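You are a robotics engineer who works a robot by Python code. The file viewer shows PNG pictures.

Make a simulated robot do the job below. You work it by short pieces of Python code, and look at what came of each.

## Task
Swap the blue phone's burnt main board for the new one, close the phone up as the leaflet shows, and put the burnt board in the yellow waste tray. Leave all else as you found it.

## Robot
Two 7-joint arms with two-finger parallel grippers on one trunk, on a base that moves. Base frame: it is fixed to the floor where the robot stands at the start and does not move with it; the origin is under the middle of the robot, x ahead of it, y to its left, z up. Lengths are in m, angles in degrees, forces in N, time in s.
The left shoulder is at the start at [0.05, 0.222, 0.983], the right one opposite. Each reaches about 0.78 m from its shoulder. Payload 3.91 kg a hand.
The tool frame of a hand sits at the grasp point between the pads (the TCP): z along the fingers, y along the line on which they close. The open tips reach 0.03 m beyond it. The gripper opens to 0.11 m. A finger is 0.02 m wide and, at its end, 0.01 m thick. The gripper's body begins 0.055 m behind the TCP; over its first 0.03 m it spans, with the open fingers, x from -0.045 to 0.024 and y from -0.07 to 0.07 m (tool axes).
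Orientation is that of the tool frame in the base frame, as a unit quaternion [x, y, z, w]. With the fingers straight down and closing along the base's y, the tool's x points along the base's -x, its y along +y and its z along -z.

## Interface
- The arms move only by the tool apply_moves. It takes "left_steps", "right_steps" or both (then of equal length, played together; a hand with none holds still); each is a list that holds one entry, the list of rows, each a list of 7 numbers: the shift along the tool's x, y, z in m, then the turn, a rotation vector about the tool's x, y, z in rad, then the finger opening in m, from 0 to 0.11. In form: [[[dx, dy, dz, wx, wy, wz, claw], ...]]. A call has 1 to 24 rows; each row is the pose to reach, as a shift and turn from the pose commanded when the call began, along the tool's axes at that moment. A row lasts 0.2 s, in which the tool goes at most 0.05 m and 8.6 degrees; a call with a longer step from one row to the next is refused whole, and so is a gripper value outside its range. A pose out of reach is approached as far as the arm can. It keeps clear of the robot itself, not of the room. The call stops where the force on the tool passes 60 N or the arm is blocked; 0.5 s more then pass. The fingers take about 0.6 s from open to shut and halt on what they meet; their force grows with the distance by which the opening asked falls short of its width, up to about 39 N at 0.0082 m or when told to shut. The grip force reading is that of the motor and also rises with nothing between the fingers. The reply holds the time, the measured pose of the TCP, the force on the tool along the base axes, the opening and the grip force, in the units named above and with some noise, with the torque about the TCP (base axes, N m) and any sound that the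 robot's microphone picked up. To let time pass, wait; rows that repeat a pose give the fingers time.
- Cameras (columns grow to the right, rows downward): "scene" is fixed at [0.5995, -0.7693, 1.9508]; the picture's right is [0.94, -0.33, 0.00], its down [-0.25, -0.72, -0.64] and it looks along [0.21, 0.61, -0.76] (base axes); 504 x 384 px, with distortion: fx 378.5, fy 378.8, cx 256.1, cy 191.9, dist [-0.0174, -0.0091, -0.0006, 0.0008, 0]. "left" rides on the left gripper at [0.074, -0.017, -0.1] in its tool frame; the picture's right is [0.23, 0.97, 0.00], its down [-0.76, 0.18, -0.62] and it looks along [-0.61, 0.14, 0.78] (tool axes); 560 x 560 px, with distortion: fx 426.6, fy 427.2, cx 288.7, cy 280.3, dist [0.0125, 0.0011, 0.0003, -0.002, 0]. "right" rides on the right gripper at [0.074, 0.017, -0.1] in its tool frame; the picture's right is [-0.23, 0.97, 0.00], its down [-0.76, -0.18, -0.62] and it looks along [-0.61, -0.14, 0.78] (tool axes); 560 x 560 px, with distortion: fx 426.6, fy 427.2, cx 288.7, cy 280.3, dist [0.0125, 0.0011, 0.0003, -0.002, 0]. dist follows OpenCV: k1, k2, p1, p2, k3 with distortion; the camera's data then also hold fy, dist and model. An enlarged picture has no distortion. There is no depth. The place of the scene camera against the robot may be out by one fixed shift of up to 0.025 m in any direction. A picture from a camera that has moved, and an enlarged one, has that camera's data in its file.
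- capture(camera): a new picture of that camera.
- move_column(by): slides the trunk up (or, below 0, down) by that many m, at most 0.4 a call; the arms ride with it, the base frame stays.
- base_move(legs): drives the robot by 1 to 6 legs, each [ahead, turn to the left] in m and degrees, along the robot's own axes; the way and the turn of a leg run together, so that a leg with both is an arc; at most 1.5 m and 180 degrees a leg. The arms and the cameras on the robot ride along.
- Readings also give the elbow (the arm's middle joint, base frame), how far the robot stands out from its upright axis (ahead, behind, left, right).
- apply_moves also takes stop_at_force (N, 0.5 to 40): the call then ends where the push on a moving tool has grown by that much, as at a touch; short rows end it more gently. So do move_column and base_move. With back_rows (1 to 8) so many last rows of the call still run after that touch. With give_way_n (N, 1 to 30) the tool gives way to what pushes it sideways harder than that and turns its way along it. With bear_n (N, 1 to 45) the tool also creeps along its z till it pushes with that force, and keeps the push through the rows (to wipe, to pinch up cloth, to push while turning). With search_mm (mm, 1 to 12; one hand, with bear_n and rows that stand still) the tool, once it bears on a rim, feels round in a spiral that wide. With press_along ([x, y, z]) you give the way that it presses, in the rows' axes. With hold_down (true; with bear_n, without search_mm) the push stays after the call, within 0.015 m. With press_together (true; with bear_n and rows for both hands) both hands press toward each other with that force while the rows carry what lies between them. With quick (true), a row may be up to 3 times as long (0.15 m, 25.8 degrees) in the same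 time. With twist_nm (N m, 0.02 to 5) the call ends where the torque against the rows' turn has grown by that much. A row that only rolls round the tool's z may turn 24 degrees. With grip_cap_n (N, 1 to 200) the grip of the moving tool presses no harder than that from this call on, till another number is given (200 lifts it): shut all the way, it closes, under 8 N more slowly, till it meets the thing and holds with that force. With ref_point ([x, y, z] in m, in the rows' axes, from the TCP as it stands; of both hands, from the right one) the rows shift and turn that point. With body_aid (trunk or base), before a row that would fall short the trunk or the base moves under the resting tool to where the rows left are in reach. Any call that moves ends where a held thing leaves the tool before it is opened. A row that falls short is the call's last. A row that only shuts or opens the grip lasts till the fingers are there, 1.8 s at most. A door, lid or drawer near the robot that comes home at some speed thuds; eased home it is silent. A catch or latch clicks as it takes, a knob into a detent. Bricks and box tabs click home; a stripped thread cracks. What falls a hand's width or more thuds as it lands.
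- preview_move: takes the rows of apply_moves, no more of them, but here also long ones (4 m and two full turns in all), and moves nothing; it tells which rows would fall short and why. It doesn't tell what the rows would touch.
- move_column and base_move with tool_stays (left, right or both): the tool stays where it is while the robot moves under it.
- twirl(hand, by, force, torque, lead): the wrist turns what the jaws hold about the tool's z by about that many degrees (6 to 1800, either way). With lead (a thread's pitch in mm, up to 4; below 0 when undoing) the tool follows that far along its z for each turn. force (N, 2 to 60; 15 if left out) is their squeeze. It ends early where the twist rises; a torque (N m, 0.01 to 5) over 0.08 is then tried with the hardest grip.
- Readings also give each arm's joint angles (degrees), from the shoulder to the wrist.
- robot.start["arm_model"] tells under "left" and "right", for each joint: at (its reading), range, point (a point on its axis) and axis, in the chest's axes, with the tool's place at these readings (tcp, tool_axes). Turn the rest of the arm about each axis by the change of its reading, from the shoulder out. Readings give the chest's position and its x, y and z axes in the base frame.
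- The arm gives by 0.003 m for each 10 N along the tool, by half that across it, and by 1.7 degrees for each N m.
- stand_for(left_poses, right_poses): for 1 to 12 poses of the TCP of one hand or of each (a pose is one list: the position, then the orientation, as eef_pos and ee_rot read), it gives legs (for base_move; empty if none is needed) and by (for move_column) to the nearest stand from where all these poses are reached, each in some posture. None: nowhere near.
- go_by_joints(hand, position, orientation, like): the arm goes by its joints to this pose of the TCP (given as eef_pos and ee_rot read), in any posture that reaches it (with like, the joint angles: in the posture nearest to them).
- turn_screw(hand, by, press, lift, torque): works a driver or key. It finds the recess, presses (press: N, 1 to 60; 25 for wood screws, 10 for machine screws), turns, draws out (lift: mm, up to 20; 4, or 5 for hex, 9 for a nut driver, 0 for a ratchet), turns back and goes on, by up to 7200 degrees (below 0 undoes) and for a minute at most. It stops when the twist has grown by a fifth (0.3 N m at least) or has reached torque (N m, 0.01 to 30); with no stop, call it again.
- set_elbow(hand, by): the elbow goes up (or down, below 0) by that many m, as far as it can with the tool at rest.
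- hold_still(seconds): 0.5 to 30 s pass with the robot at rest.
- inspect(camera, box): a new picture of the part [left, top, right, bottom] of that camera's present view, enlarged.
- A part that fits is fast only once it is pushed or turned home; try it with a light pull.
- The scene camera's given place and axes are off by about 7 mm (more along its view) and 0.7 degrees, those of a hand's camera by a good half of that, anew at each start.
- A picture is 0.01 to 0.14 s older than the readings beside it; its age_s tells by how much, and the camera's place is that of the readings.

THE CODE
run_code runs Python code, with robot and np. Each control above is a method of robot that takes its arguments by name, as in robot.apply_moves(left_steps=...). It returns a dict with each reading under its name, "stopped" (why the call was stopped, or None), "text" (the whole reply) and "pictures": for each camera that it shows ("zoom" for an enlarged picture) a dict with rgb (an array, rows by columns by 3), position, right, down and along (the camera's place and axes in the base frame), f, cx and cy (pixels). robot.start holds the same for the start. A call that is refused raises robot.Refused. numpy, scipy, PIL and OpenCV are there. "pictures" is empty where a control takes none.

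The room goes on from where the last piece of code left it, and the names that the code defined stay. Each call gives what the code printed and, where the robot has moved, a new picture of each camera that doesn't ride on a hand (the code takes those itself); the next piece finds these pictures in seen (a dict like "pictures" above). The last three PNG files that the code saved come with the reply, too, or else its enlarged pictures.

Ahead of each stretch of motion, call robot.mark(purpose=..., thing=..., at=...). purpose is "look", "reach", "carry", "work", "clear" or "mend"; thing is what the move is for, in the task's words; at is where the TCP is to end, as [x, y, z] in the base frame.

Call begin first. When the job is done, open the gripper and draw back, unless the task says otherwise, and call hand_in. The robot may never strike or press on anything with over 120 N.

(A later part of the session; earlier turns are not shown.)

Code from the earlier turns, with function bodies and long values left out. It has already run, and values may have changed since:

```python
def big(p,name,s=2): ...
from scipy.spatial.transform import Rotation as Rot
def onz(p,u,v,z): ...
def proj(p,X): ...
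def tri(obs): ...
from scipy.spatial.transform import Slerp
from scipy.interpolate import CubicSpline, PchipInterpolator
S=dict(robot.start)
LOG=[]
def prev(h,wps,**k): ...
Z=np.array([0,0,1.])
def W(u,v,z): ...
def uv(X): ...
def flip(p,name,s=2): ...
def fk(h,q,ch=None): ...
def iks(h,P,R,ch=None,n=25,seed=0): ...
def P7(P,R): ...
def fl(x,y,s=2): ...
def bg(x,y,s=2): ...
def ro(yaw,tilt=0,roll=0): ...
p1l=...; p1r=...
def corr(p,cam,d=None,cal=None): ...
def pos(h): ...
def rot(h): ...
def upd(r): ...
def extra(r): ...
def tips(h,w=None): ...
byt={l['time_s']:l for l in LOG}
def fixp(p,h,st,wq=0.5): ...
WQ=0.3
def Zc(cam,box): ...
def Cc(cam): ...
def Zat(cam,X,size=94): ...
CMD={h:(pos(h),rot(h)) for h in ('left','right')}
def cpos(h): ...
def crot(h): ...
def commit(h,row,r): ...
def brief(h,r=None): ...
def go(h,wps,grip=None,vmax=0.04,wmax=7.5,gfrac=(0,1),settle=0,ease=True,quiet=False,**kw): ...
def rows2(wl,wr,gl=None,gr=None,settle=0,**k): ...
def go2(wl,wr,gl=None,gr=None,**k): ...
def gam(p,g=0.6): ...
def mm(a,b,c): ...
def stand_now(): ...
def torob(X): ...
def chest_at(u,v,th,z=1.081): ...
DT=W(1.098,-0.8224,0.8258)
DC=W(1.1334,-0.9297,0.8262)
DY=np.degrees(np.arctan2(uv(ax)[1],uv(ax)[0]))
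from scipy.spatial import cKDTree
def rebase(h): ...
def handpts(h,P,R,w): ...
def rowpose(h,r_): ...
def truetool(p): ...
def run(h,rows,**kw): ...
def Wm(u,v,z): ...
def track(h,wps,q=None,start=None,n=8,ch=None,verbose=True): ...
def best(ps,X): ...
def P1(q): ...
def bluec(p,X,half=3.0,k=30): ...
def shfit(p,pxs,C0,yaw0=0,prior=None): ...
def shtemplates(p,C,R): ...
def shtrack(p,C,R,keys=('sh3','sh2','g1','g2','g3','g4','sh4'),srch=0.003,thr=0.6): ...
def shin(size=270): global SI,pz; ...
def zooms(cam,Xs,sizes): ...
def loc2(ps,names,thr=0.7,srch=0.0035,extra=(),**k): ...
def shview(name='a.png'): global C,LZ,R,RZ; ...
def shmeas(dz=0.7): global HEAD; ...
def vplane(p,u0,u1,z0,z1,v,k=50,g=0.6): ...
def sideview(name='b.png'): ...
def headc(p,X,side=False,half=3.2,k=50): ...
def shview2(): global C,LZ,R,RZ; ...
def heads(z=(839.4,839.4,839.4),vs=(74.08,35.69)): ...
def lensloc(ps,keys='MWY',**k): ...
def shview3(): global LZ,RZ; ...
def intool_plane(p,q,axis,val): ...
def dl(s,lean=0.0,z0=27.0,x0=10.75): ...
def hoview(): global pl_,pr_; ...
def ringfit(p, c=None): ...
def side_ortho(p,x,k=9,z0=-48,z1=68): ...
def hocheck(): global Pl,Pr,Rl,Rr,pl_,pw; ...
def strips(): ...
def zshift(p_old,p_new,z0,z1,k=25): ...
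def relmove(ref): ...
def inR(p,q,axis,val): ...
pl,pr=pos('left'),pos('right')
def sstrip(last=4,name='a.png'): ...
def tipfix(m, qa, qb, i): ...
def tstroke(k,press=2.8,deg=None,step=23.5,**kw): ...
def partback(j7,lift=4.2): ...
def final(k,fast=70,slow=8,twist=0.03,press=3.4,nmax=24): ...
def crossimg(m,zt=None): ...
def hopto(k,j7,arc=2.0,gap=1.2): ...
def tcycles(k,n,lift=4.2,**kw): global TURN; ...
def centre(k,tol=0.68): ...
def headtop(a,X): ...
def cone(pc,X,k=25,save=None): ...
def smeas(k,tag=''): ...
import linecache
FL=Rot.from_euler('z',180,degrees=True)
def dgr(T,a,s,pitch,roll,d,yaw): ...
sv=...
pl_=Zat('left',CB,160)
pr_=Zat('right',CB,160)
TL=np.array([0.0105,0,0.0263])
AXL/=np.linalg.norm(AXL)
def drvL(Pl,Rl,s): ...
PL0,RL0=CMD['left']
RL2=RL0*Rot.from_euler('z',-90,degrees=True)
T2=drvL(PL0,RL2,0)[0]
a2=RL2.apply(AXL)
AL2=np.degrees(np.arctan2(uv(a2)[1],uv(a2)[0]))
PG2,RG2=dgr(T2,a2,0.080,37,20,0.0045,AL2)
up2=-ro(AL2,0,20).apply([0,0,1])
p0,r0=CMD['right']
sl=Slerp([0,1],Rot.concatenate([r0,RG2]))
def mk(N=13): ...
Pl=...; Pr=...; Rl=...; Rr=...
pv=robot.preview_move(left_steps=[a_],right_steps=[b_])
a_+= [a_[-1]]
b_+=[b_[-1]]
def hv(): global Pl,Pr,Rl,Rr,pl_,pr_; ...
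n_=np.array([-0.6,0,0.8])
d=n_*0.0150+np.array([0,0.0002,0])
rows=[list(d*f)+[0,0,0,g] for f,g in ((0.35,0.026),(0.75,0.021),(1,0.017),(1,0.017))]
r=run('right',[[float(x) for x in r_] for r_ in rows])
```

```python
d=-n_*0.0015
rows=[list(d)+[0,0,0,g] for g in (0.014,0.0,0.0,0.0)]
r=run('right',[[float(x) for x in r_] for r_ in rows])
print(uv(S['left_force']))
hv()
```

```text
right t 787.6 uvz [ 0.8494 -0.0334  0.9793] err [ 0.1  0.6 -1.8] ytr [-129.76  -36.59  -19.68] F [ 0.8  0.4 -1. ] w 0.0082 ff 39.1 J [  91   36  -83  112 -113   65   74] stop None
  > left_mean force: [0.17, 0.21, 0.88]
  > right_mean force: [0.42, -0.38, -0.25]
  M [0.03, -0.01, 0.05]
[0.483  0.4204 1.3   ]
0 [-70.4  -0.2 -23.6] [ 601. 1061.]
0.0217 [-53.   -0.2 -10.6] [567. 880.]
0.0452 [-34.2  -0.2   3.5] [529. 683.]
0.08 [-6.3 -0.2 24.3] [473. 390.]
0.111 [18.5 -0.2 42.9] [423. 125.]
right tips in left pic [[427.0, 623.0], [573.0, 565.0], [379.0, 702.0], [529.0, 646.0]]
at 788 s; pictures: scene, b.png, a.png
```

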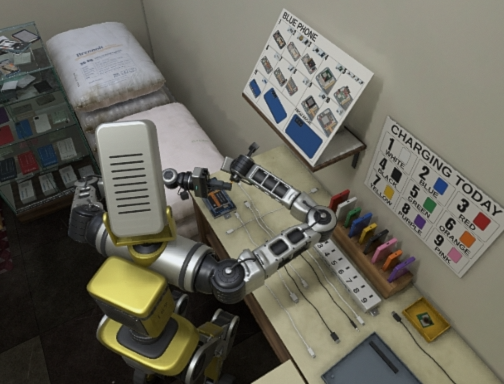

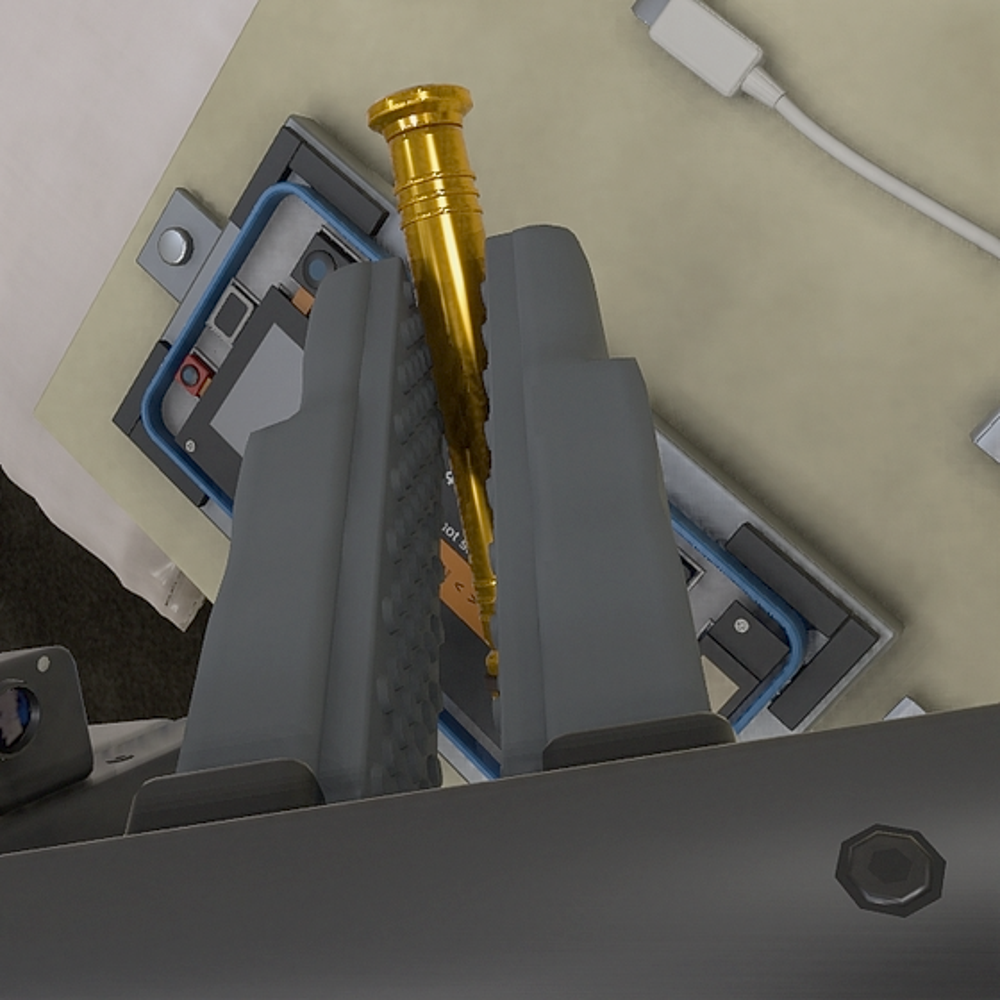

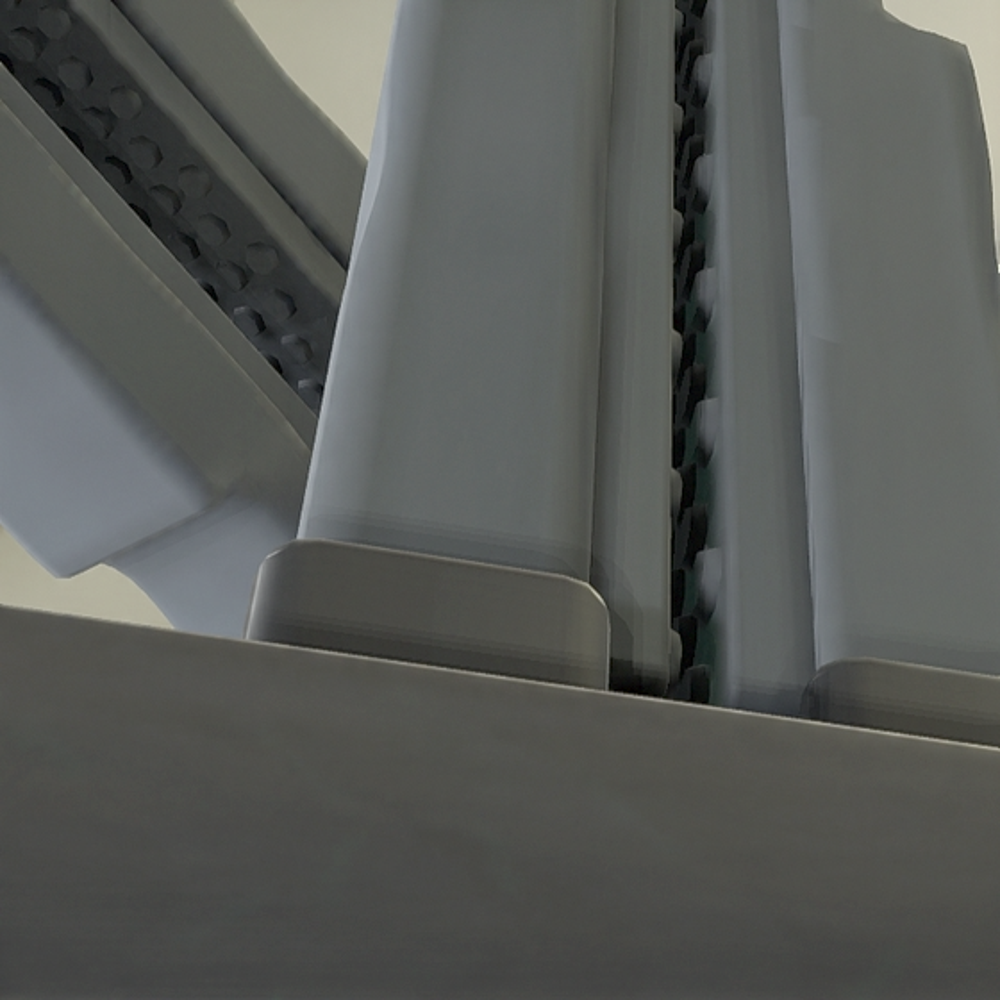

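```python
TR=np.array([-0.0704,0,-0.0236]); AXR=np.array([0.801,0,0.599]); AXR/=np.linalg.norm(AXR)
def drvR(P,R,s): return P+R.apply(TR+np.outer(np.atleast_1d(s),AXR))
print(stand_now(),S['chest position'])
PC=Wm(603,-860,850); RC=ro(-180)
for th,z in ((36.6,1.0815),(36.6,1.22),(28,1.0815),(22,1.0815),(16,1.0815),(28,1.16)):
    ch=chest_at(0.4378,-0.3003,th,z); print(th,z)
    for m,q in iks('right',PC,RC,ch=ch,n=16)[:3]: print('   ',round(m),q.round(0),uv(fk('right',q,ch)[2][3]).round(2))
    for m,q in iks('right',Wm(777.6,12.7,865),ro(-90),ch=ch,n=12)[:1]: print('   ph',round(m),q.round(0))
r=robot.stand_for(right_poses=[P7(PC,RC)]); print(r['text'])
r=robot.stand_for(right_poses=[P7(PC,RC),P7(PC+Z*0.04,RC),P7(Wm(777.6,12.7,862),ro(-90)),P7(Wm(777.6,12.7,900),ro(-90))]); print(r['text'])
```

```text
(array([ 0.4379, -0.3001]), np.float64(36.599999999999994)) [0.4851, -0.2186, 1.0806]
36.6 1.0815
    30 [  96.   80.   93.   98.   90.   81. -142.] [ 0.81 -0.67  1.08]
    28 [  66.   78.  117.   98.   95.   87. -141.] [ 0.81 -0.66  1.06]
    27 [ 143.   77.   55.   98.   82.   71. -141.] [ 0.8  -0.67  1.13]
   ph 26 [ 91.   3. -96.  74. -88.  84.  18.]
36.6 1.22
    23 [  92.   90.  124.   88.   89.   54. -141.] [ 0.77 -0.7   1.21]
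    10 [ 160.   90.   55.   88.   89.   55. -141.] [ 0.77 -0.7   1.21]
    3 [  72.   91.  144.   88.   88.   54. -141.] [ 0.77 -0.7   1.21]
   ph 23 [  73.   -0.  -98.   64. -102.   76.   14.]
28 1.0815
    32 [ 127.   64.   77.  105.   79.   66. -140.] [ 0.79 -0.68  1.15]
    27 [  78.   64.  104.  105.   96.   88. -141.] [ 0.81 -0.66  1.05]
    27 [  78.   64.  105.  105.   96.   88. -141.] [ 0.81 -0.66  1.05]
   ph 13 [ 92. -10. -98.  62. -84.  83.  10.]
22 1.0815
    32 [ 104.   55.   93.  108.   87.   74. -140.] [ 0.8  -0.67  1.12]
    32 [  91.   54.   97.  108.   92.   82. -140.] [ 0.81 -0.66  1.08]
    24 [  76.   52.  103.  108.   99.   91. -139.] [ 0.81 -0.66  1.04]
   ph 4 [ 85. -19. -88.  52. -96.  90.   4.]
16 1.0815
    33 [ 103.   45.   96.  111.   87.   73. -138.] [ 0.79 -0.66  1.12]
    33 [  99.   44.   97.  111.   88.   76. -138.] [ 0.8  -0.66  1.11]
    31 [  88.   43.   98.  111.   94.   84. -138.] [ 0.8  -0.65  1.07]
28 1.16
    32 [ -31.  110. -105.  100.   77.   47. -140.] [ 0.75 -0.71  1.23]
    30 [ 127.   71.   89.  100.   84.   54. -142.] [ 0.78 -0.7   1.21]
    30 [ 109.   71.  101.  100.   89.   60. -142.] [ 0.79 -0.69  1.18]
   ph 11 [  81.  -12. -100.   58.  -93.   79.    8.]
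legs: []
by: 0.0
legs: [[0.0, 15.0]]
by: 0.0
at 788 s; pictures: scene
```

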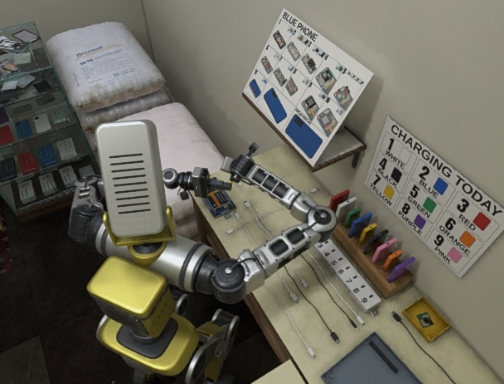

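```python
robot.mark(purpose='clear',thing='screwdriver, now in the right hand',at=[float(x) for x in cpos('left')-crot('left').apply([0,0,0.02])])
r=run('left',[[0,0,0,0,0,0,0.008],[0,0,-0.002,0,0,0,0.016],[0,0,-0.018,0,0,0,0.018]])
pr_=Zat('right',pos('right')+rot('right').apply([-0.02,0,0.02]),330); sv(pr_,'b.png')
axD=(DC-DT)/np.linalg.norm(DC-DT)
RD_=ro(DY,0,7)*(ro(DY).inv()*ro(DY,np.degrees(np.arctan2(AXR[2],AXR[0])),0))*FL
print(uv(RD_.apply(AXR)),uv(axD),(RD_.inv()*ro(DY,36.8,7)*FL).magnitude())
PD_=DT-RD_.apply(TR); print(uv(PD_))
pre=PD_+mm(-4,3,20)
wr=[(Wm(862,-130,978),ro(35,30,17)*FL),(Wm(885,-300,972),ro(5,20,13)*FL),(Wm(945,-530,968),ro(-32,18,10)*FL),(Wm(1035,-775,945),ro(-64,28,8)*FL),(pre+mm(-14,16,22),RD_,0.04),(pre,RD_,0.022)]
PW=Wm(635,100,903); RW=ro(-27,38)
zl=crot('left').apply([0,0,1])
wl=[(cpos('left')-0.04*zl,crot('left')*Rot.from_euler('z',10,degrees=True)),(Wm(670,65,945),ro(-33,62,0)),(PW,RW)]
a_,b_=rows2(wl,wr,gl=0.11,vmax=0.047,wmax=8); print(len(a_))
if len(a_)<=24:
    pv=robot.preview_move(left_steps=[a_],right_steps=[b_]); print(pv['text'][:400])
for ra,rb in zip(a_,b_):
    Pl,Rl=rowpose('left',ra); Pr,Rr=rowpose('right',rb); HR=np.vstack([handpts('right',Pr,Rr,0.009),drvR(Pr,Rr,np.arange(0,0.114,0.004))]); HL=handpts('left',Pl,Rl,ra[6])
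    Hu=np.array([uv(x) for x in HR[::5]]); Lu=np.array([uv(x) for x in HL[::5]])
    print(int(cKDTree(HR).query(HL)[0].min()*1000),'R umax',Hu[:,0].max().round(3),'v',uv(Pr)[1].round(2),'zmin',Hu[:,2].min().round(3),'L zmin',Lu[:,2].min().round(3),'g',round(ra[6],3))
```

```text
left t 788.9 uvz [ 0.7724 -0.0472  0.9571] err [ 1.4 -1.  -2.5] ytr [-56.71 106.99 -89.88] F [ 0.9  0.1 -0.3] w 0.0182 ff 0.1 J [ 47  47 -63 115 135 -18  18] stop None
  M [-0.03, -0.01, 0.05]
[ 0.3133 -0.9497  0.    ] [ 0.3133 -0.9496  0.0035] 0.00017977508250072768
[ 1.1174 -0.8903  0.8489]
23
every row is in reach
43 R umax 0.918 v -0.06 zmin 0.949 L zmin 0.889 g 0.021
71 R umax 0.921 v -0.11 zmin 0.947 L zmin 0.887 g 0.025
106 R umax 0.925 v -0.15 zmin 0.945 L zmin 0.888 g 0.029
147 R umax 0.928 v -0.19 zmin 0.943 L zmin 0.89 g 0.033
189 R umax 0.931 v -0.24 zmin 0.941 L zmin 0.893 g 0.037
232 R umax 0.936 v -0.28 zmin 0.939 L zmin 0.896 g 0.042
277 R umax 0.944 v -0.33 zmin 0.938 L zmin 0.9 g 0.046
324 R umax 0.951 v -0.37 zmin 0.938 L zmin 0.904 g 0.05
373 R umax 0.959 v -0.41 zmin 0.937 L zmin 0.909 g 0.054
421 R umax 0.968 v -0.46 zmin 0.937 L zmin 0.914 g 0.058
470 R umax 0.976 v -0.5 zmin 0.936 L zmin 0.917 g 0.063
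518 R umax 0.984 v -0.54 zmin 0.935 L zmin 0.917 g 0.067
565 R umax 0.992 v -0.59 zmin 0.933 L zmin 0.917 g 0.071
605 R umax 1.01 v -0.63 zmin 0.93 L zmin 0.917 g 0.075
641 R umax 1.028 v -0.68 zmin 0.926 L zmin 0.917 g 0.079
677 R umax 1.047 v -0.72 zmin 0.922 L zmin 0.915 g 0.084
712 R umax 1.067 v -0.76 zmin 0.916 L zmin 0.912 g 0.088
746 R umax 1.087 v -0.79 zmin 0.908 L zmin 0.914 g 0.092
779 R umax 1.109 v -0.83 zmin 0.893 L zmin 0.913 g 0.096
810 R umax 1.131 v -0.85 zmin 0.875 L zmin 0.902 g 0.1
835 R umax 1.147 v -0.87 zmin 0.858 L zmin 0.889 g 0.105
856 R umax 1.156 v -0.88 zmin 0.845 L zmin 0.879 g 0.108
865 R umax 1.159 v -0.89 zmin 0.838 L zmin 0.873 g 0.11
at 789 s; pictures: scene, b.png
```

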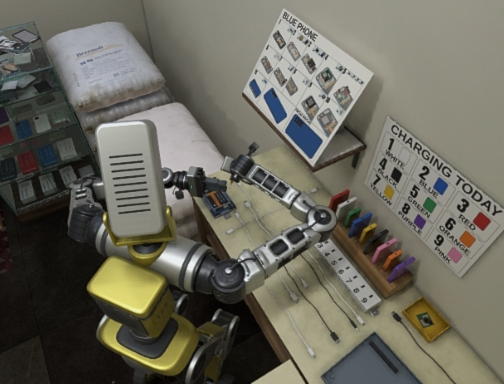

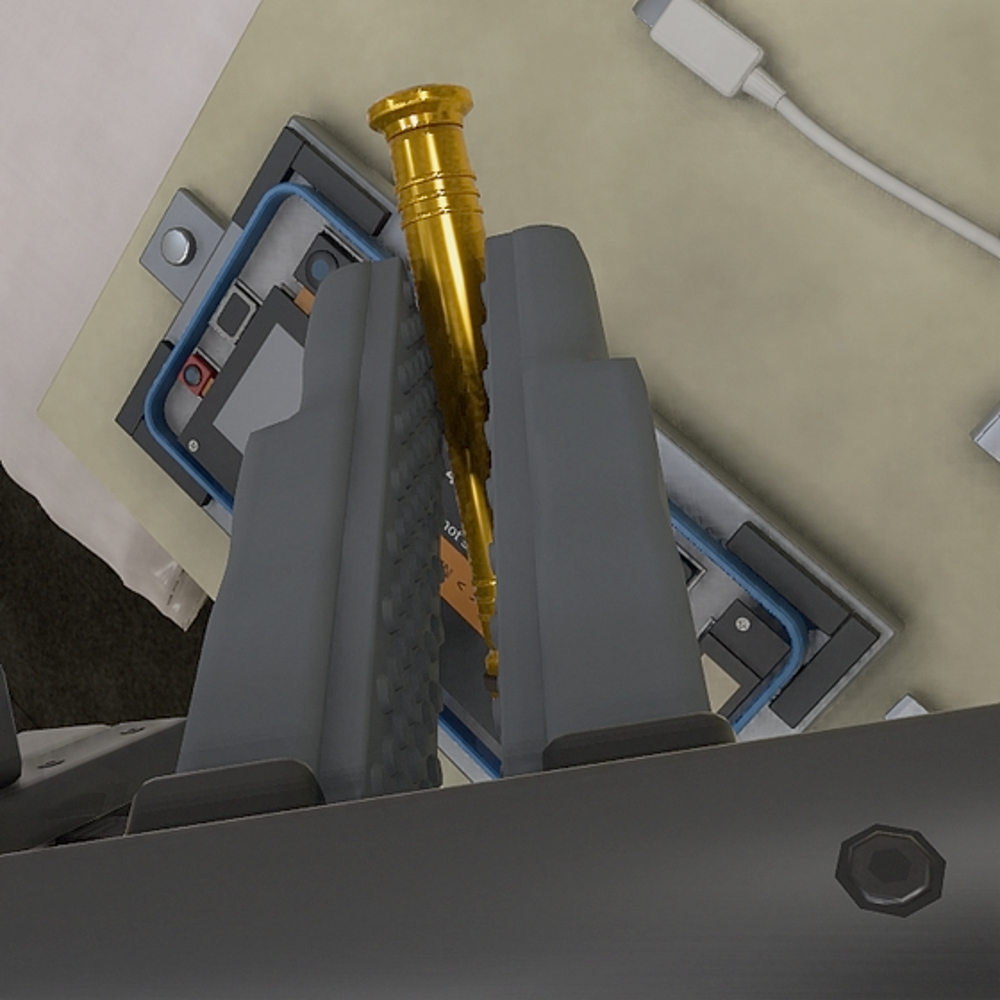

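```python
PD_=DT+mm(-3,0,0)-RD_.apply(TR); pre=PD_+mm(-2,2,16)
wr=[(Wm(862,-130,978),ro(35,30,17)*FL),(Wm(885,-300,972),ro(5,20,13)*FL),(Wm(945,-530,968),ro(-32,18,10)*FL),(Wm(1035,-775,945),ro(-64,28,8)*FL),(pre+mm(-14,16,24),RD_,0.04),(pre,RD_,0.022)]
a_,b_=rows2(wl,wr,gl=0.11,vmax=0.047,wmax=8); print(len(a_))
robot.mark(purpose='carry',thing='screwdriver, back to its place',at=[float(x) for x in PD_])
go2(wl,wr,gl=0.11,vmax=0.047,wmax=8)
pr_=Cc('right'); sv(pr_,'b.png',0.8); zs_=Zat('scene',DT+axD*0.03,110); big(gam(zs_,0.8),'a.png')
print(uv(drvR(pos('right'),rot('right'),[0])[0]),uv(drvR(pos('right'),rot('right'),[0.113])[0]))
```

```text
23
left t 794.0 uvz [0.6343 0.1    0.9026] err [-0.7 -0.  -0.4] ytr [-27.12  37.95   0.08] F [ 0.1  0.1 -0.7] w 0.1079 ff 0.0 J [ 50  73 -50 124  94 -60 -20] stop None
right t 794.0 uvz [ 1.1127 -0.8886  0.8689] err [ 0.3 -0.3  4. ] ytr [108.49 -37.    -6.87] F [-0.1  0.8 -0.3] w 0.0082 ff 39.0 J [  83   93 -102   41 -108   55   71] stop None
[ 1.093  -0.8209  0.8455] [ 1.1288 -0.9281  0.846 ]
at 794 s; pictures: scene, b.png, a.png
```

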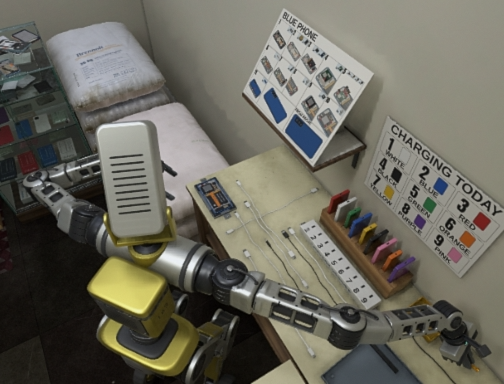

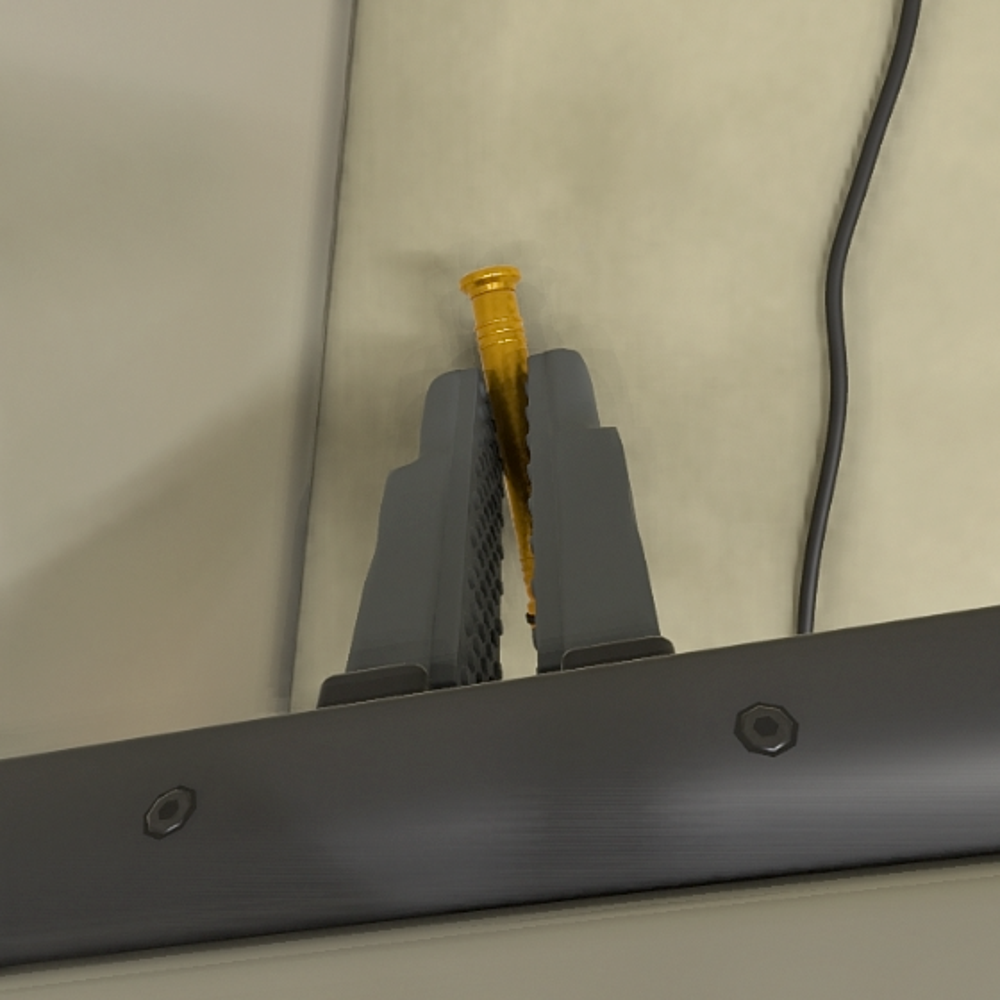

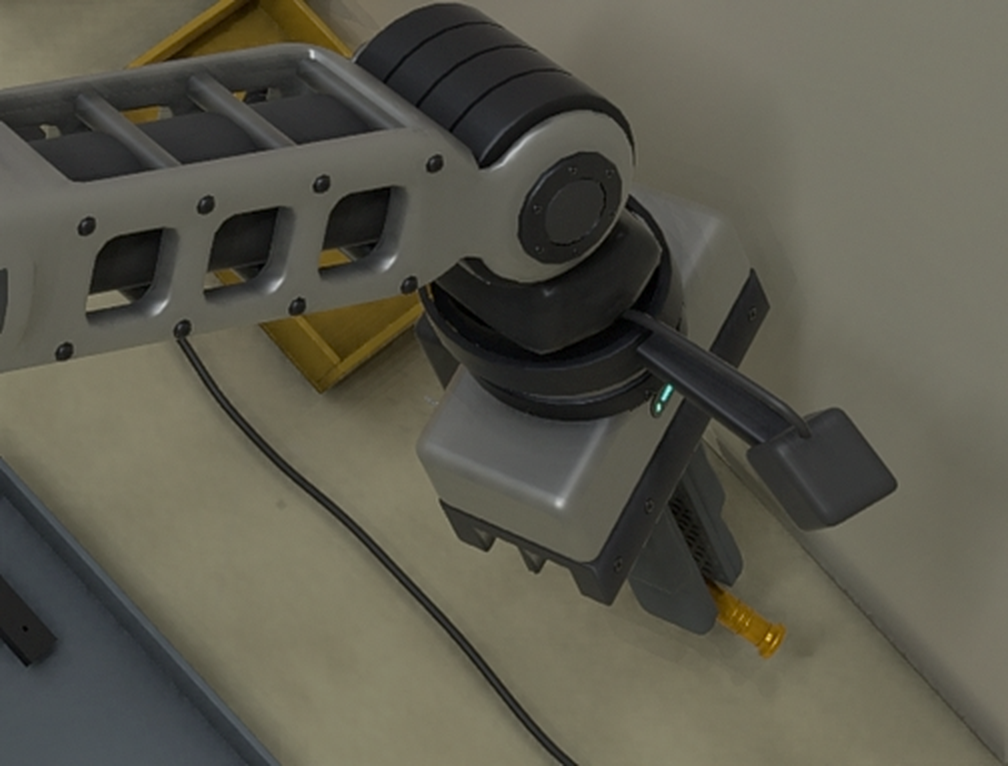

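```python
p0,r0=CMD['right']
ds=[mm(0.5,-0.5,-z) for z in (5,10,13,15,17,19,21)]
r=run('right',[[float(x) for x in np.r_[r0.inv().apply(d),0,0,0,0.0]] for d in ds],stop_at_force=2.5)
print(uv(drvR(pos('right'),rot('right'),[0])[0]),uv(drvR(pos('right'),rot('right'),[0.113])[0]),[uv(x)[2].round(4) for x in tips('right')])
pr_=Zat('right',pos('right')+rot('right').apply([-0.01,0,0.02]),300); sv(pr_,'b.png',0.8); zs_=Zat('scene',DT+axD*0.09,84); big(gam(zs_,0.8),'a.png')
```

```text
CMD reset right
right t 795.9 uvz [ 1.1141 -0.8887  0.8507] err [0. 0. 0.] ytr [108.56 -36.98  -6.82] F [0.3 0.4 0.9] w 0.0082 ff 39.2 J [  80   90 -105   38 -102   51   71] stop stopped in row 7 (right hand): the force on the tool changed by as much as was asked; the commanded pose now lies on the row's line, as far along as the tool got
  > stopped in row 7 (right hand): the force on the tool changed by as much as was asked; the commanded pose now lies on the row's line, as far along as the tool got
  M [0.03, -0.01, 0.03]
[ 1.0944 -0.8211  0.8274] [ 1.1303 -0.9282  0.8277] [np.float64(0.8324), np.float64(0.8209), np.float64(0.8336), np.float64(0.8221)]
at 796 s; pictures: scene, b.png, a.png
```

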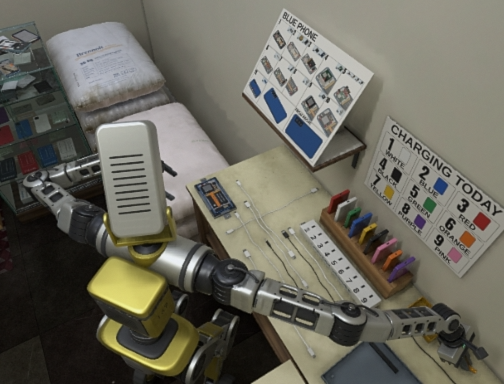

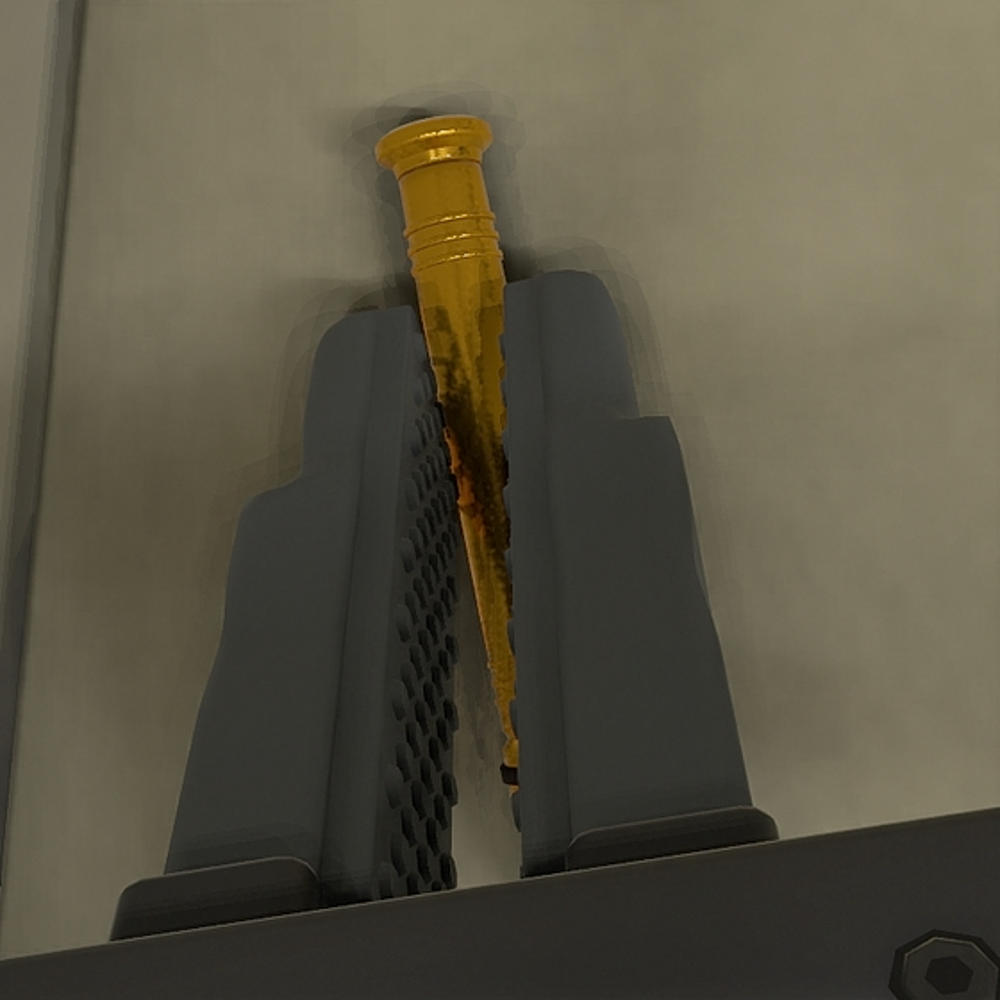

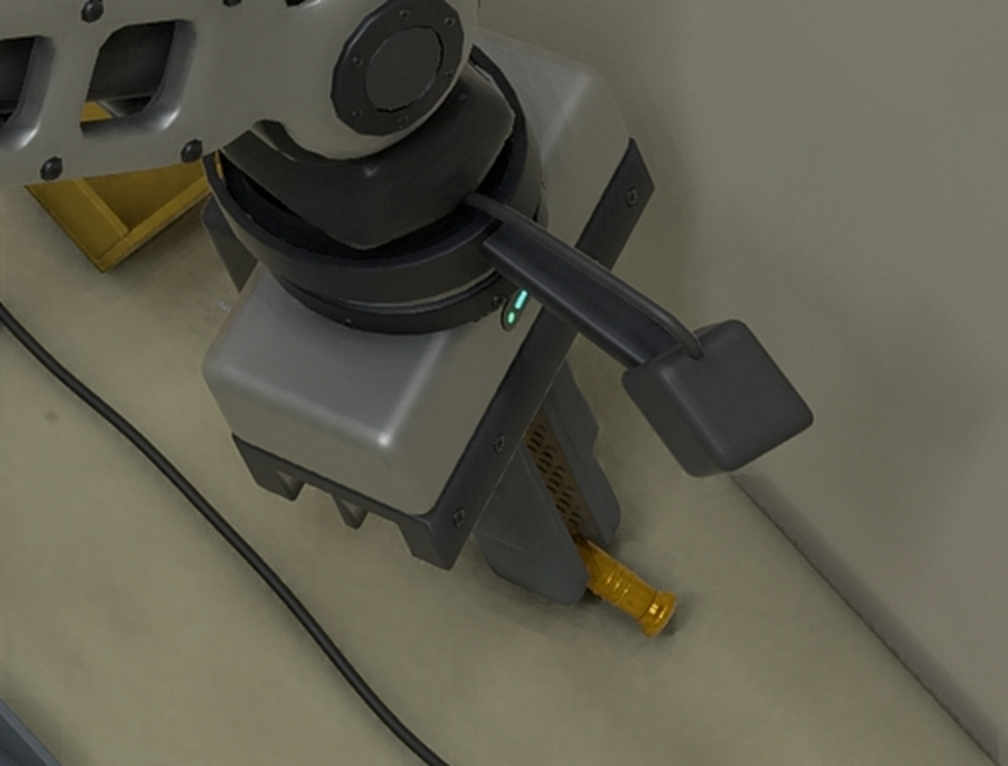

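```python
robot.mark(purpose='clear',thing='screwdriver',at=[float(x) for x in pos('right')+mm(-5,5,30)])
up_=crot('right').inv().apply(mm(0,0,1))
r=run('right',[[0,0,0,0,0,0,0.0075],[0,0,0,0,0,0,0.011],[float(x) for x in up_*0.4]+[0,0,0,0.0145],[float(x) for x in up_*1.0]+[0,0,0,0.018]])
pr_=Zat('right',pos('right')+rot('right').apply([-0.01,0,0.02]),300); sv(pr_,'b.png',0.8)
```

```text
right t 796.8 uvz [ 1.1144 -0.8883  0.8512] err [ 0.3  0.5 -0.5] ytr [108.51 -36.97  -6.87] F [1.  0.4 1.3] w 0.0176 ff 0.1 J [  80   91 -105   38 -103   51   71] stop None
  M [-0.01, -0.06, 0.03]
at 797 s; pictures: scene, b.png
```

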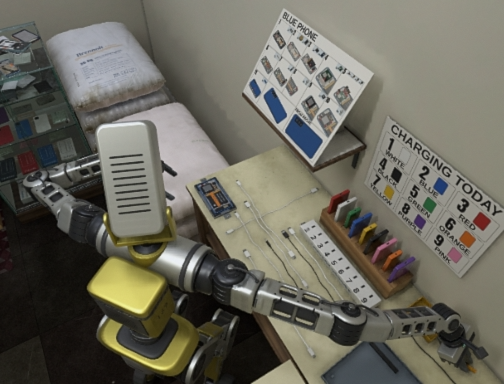

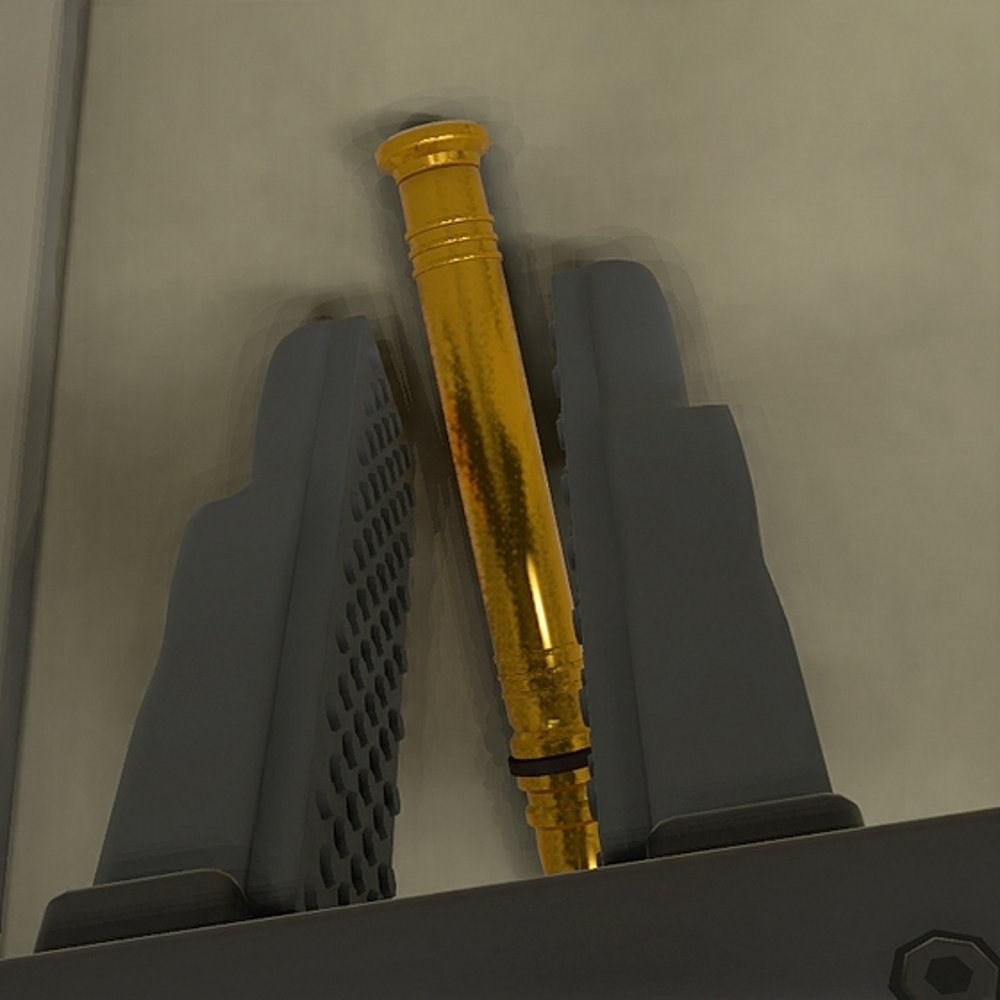

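```python
c=cpos('right'); r0=crot('right')
def cpath(e,z1=935,vm=-860):
    return [(c+mm(-5,5,22),r0,0.015),(c+mm(-50,15,60),ro(113,-28,-5)),(Wm(850,vm,z1),ro(145,-8,0)),(Wm(e[0]+25,e[1],z1-15),ro(176)),(Wm(e[0],e[1],885),ro(180))]
for e,z1,vm in (((603,-860),935,-860),((603,-860),935,-950),((633,-860),935,-900)):
    pv=prev('right',cpath(e,z1,vm),grip=0.095,vmax=0.045,wmax=8)
    print(pv['text'][:600]); print()
```

```text
15 right hand would fall short: row 10, 11, 12, 13, 14, 15 (row 10: joint 2, 6 at its end (1 is at the shoulder); short by 0.01 m and 1.0 degrees; another posture of the arm reaches the last pose; with body_aid the robot looks for a place from which the rows are in reach)
right hand would fall short: row 10, 11, 12, 13, 14, 15 (row 10: joint 2, 6 at its end (1 is at the shoulder); short by 0.01 m and 1.0 degrees; another posture of the arm reaches the last pose; with body_aid the robot looks for a place from which the rows are in reach)

16 right hand would fall short: row 12, 13, 14, 15, 16 (row 12: joint 2, 6 at its end (1 is at the shoulder); short by 0.033 m and 4.0 degrees; another posture of the arm reaches the last pose; with body_aid the robot looks for a place from which the rows are in reach)
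right hand would fall short: row 12, 13, 14, 15, 16 (row 12: joint 2, 6 at its end (1 is at the shoulder); short by 0.033 m and 4.0 degrees; another posture of the arm reaches the last pose; with body_aid the robot looks for a place from which the rows are in reach)

15 right hand would fall short: row 11, 12, 13, 14, 15 (row 11: joint 2, 6 at its end (1 is at the shoulder); short by 0.018 m and 3.0 degrees; another posture of the arm reaches the last pose; with body_aid the robot looks for a place from which the rows are in reach)
right hand would fall short: row 11, 12, 13, 14, 15 (row 11: joint 2, 6 at its end (1 is at the shoulder); short by 0.018 m and 3.0 degrees; another posture of the arm reaches the last pose; with body_aid the robot looks for a place from which the rows are in reach)
at 797 s; pictures: scene
```

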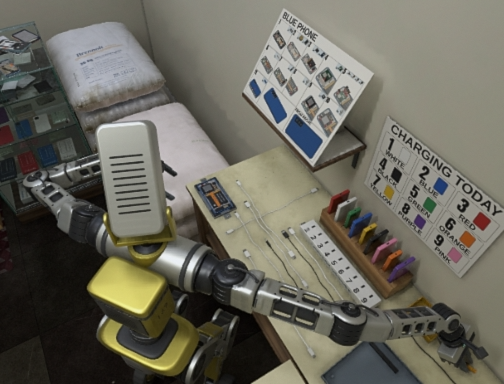

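```python
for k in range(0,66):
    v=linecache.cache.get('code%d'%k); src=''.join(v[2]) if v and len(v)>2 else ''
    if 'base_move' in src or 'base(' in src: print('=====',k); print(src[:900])
prevs=None
for l in LOG:
    if 'robot x, y, heading' in l:
        x,y,h_=l['robot x, y, heading']
        if prevs is None or abs(x-prevs[0])+abs(y-prevs[1])+abs(h_-prevs[2])/100>0.02:
            print(l['time_s'],uv([x,y,0])[:2],round(h_-10.3,1),l.get('stands out'),l.get('stopped'),l.get('cut short')); prevs=(x,y,h_)
print(np.min([l['stands out'] for l in LOG if 'stands out' in l],0))
zz=Zc('scene',[60,200,300,384]); big(gam(zz,0.5),'a.png')
```

```text
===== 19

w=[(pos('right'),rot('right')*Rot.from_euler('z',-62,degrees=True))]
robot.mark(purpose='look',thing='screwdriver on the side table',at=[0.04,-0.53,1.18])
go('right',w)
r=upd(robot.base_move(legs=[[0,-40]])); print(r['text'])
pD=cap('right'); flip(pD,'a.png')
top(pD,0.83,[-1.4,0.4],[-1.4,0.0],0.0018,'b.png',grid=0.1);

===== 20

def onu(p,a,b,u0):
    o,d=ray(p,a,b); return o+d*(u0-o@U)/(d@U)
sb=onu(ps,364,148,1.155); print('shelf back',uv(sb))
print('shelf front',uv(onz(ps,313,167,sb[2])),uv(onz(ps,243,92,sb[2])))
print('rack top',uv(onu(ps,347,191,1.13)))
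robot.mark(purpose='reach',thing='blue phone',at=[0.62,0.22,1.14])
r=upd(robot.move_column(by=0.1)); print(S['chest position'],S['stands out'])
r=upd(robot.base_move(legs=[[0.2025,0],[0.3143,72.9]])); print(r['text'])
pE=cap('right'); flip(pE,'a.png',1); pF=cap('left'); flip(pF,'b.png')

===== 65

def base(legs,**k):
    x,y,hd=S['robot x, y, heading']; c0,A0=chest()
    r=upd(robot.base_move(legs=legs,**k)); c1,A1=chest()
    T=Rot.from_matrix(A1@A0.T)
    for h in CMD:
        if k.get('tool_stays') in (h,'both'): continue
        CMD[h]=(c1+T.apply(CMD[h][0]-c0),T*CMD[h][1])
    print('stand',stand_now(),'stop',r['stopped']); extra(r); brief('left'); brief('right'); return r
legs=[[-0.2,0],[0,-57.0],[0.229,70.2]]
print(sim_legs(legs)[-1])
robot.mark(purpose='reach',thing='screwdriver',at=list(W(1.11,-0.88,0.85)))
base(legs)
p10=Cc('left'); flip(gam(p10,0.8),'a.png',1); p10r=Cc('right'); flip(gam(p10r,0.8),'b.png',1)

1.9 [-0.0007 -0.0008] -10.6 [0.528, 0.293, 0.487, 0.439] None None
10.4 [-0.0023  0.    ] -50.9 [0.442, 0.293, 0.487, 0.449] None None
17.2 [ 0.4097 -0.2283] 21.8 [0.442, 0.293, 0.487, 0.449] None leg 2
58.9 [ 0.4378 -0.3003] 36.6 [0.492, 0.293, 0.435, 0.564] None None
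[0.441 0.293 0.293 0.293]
at 797 s; pictures: a.png
```

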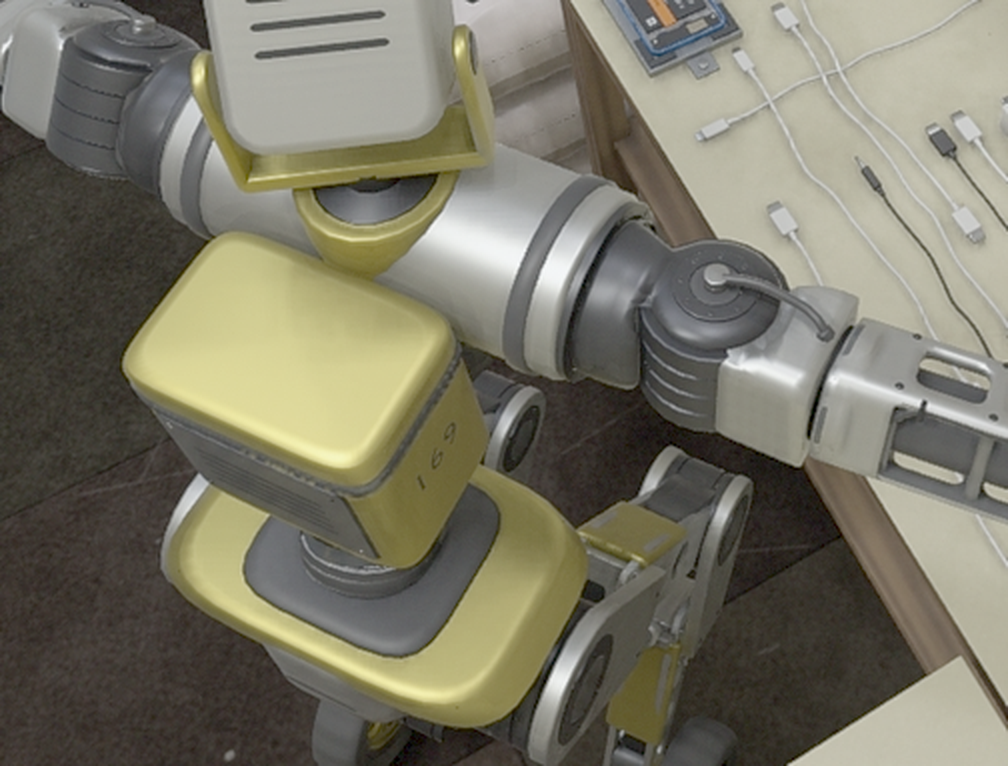

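```python
l=[l for l in LOG if l['time_s']==17.2][0]; print(l['text'][:900])
pp1l=corr(fixp(p1l,'left',byt[20.6],WQ),'left'); pp1r=corr(fixp(p1r,'right',byt[20.6],WQ),'right')
def torob2(X,st):
    return Rot.from_euler('z',-st[2],degrees=True).apply(np.array(X)-[st[0],st[1],0])
X,e=tri([(pp1l,*fl(925,940)),(pp1r,*fl(893,905))]); print('left knee hub',torob2(X,byt[20.6]['robot x, y, heading']),e)
X,e=tri([(pp1l,*fl(529,1050)),(corr(pr,'right'),521,124)]) if 'pr' in globals() and isinstance(pr,dict) else (None,None); print('shelf',None if X is None else uv(X),e)
for z in (0.35,0.4,0.45,0.5): print('knee',z,[torob(onz(zz,*bg(*xy),z))[:2].round(3) for xy in[(735,512),(515,440),(748,485)]])
print('wheel',[torob(onz(zz,*bg(700,745),z))[:2].round(3) for z in(0.1,0.2)])
sv(pp1l,'b.png',0.5)
```

```text
time_s: 17.2
left_eef_pos: [0.6054, 0.2187, 1.1356]
left_ee_rot: [-0.279, 0.96, 0.0, -0.001]
left_force: [-0.7, 0.2, -0.3]
left_moment: [0.0, 0.0, 0.04]
left_grip_width: 0.11
left_finger_force: 0.0
left_joint angles: [-13.7, 137.5, 42.9, 108.3, 140.0, -91.9, 43.6]
left_elbow: [0.3218, 0.2606, 1.3015]
right_eef_pos: [0.9588, -0.2728, 1.2786]
right_ee_rot: [0.423, 0.885, -0.084, 0.174]
right_force: [0.4, 0.4, 0.2]
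right_moment: [0.01, 0.03, -0.01]
right_grip_width: 0.1101
right_finger_force: 0.1
right_joint angles: [169.3, 33.8, -145.3, 73.3, -61.1, 115.5, -88.0]
right_elbow: [0.7401, -0.4094, 1.3282]
trunk travel left (down, up): [-0.324, 0.158]
robot x, y, heading: [0.4439, -0.1514, 32.1]
stands out: [0.442, 0.293, 0.487, 0.449]
chest position: [0.4424, -0.1513, 1.0812]
chest axes: [[0.8452, 0.5344, -0.0002], [-0.5344, 0.8452, 0.0], [0.0001, 0.0001, 1.0]]
cut short: leg 2
left knee hub [0.2627 0.1679 0.6933] [0.0239, 0.0239]
shelf None None
knee 0.35 [array([ 0.196, -0.143]), array([0.172, 0.107]), array([ 0.227, -0.144])]
knee 0.4 [array([ 0.179, -0.153]), array([0.157, 0.09 ]), array([ 0.21 , -0.153])]
knee 0.45 [array([ 0.163, -0.163]), array([0.141, 0.072]), array([ 0.192, -0.163])]
knee 0.5 [array([ 0.146, -0.172]), array([0.125, 0.055]), array([ 0.175, -0.173])]
wheel [array([ 0.029, -0.171]), array([ 0.009, -0.186])]
at 797 s; pictures: b.png
```

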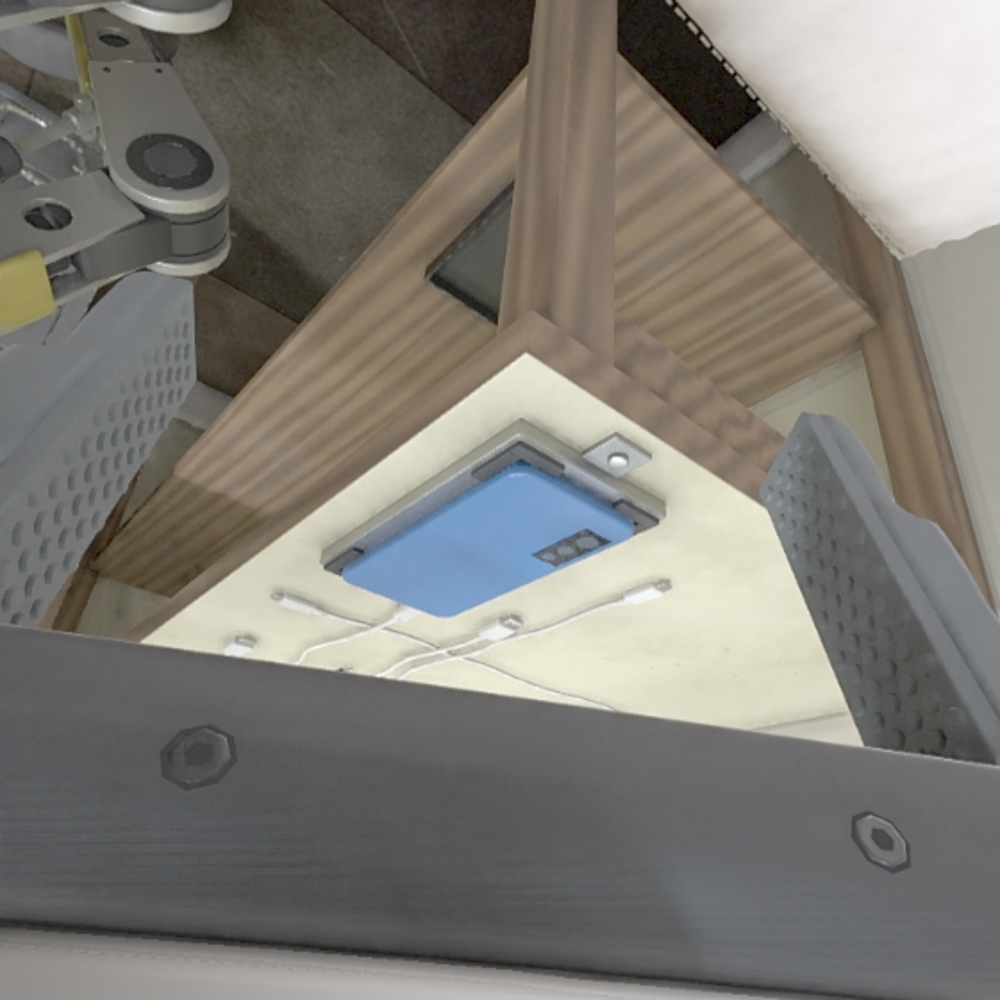

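```python
(bu,bv),bh=stand_now(); B0=W(bu,bv,0)
def preturn(P,R,t):
    T=Rot.from_euler('z',t,degrees=True); return B0+T.apply(P-B0),T*R
for t in (16,20,24,28):
    Pq,Rq=preturn(Wm(603,-860,890),ro(180),t); Pq2,_=preturn(Wm(603,-860,845),ro(180),t)
    w=[(c+mm(-5,5,22),r0,0.015),(c+mm(-50,20,60),ro(116,-28,-5)),(0.5*(Pq+c)+mm(-20,0,55),ro(150+t/2,-10,0)),(Pq,Rq),(Pq2,Rq)]
    print(t,uv(Pq)); pv=prev('right',w,grip=0.095,vmax=0.045,wmax=8)
    print(track('right',[(x[0],x[1]) for x in w],verbose=False)[-1].round())
```

```text
16 [ 0.7509 -0.7928  0.89  ]
16 right hand would fall short: row 13, 14, 15, 16 (row 13: joint 2, 6 at its end (1 is at the shoulder); short by 0.035 m and 7.0 degrees; another posture of the arm reaches the last pose; with body_aid the robot looks for a place from which the rows are in reach)
[  11.  137. -110.  108.    6.   28.  -89.]
20 [ 0.7845 -0.7698  0.89  ]
16 every row is in reach
[  10.  138. -102.  110.   -3.   27.  -79.]
24 [ 0.8164 -0.7444  0.89  ]
17 every row is in reach
[  7. 138. -94. 111.  -9.  26. -72.]
28 [ 0.8465 -0.717   0.89  ]
17 every row is in reach
[ 89. 140. -99. 112. -93.  81. -19.]
at 797 s; pictures: scene
```

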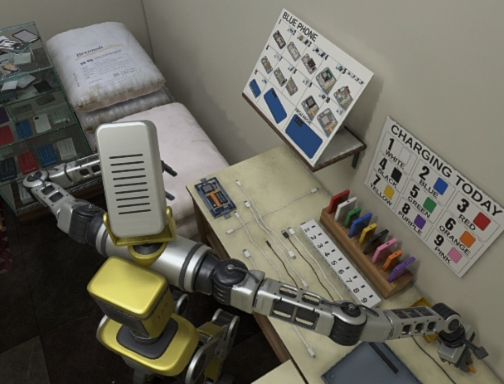

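```python
TT_=27
Pq,Rq=preturn(Wm(603,-860,900),ro(180),TT_)
w=[(c+mm(-4,4,22),r0,0.015),(c+mm(-50,20,60),ro(117,-28,-5)),(0.5*(Pq+c)+mm(-20,0,48),ro(163,-10,0)),(Pq,Rq)]
robot.mark(purpose='reach',thing='back cover',at=[float(x) for x in Wm(603,-860,850)])
go('right',w,grip=0.104,vmax=0.045,wmax=8,gfrac=(0.25,1))
pr_=Cc('right'); flip(gam(pr_,0.8),'b.png',2); zs_=Zat('scene',DT+mm(0,20,0),130); big(gam(zs_,0.8),'a.png')
print(uv(onz(zs_,*proj(zs_,DT),0.826)), [np.round(np.array(proj(zs_,x))*2).tolist() for x in (DT,DC)])
```

```text
right t 800.5 uvz [ 0.8391 -0.7222  0.9002] err [-0.1  1.9  0.2] ytr [-153.27    0.27   -0.08] F [-0.6  0.   0.4] w 0.1039 ff 0.0 J [ 87 142 -87 113 -87  90 -19] stop None
[ 1.0979 -0.8224  0.826 ] [[544.0, 471.0], [834.0, 679.0]]
at 800 s; pictures: scene, b.png, a.png
```

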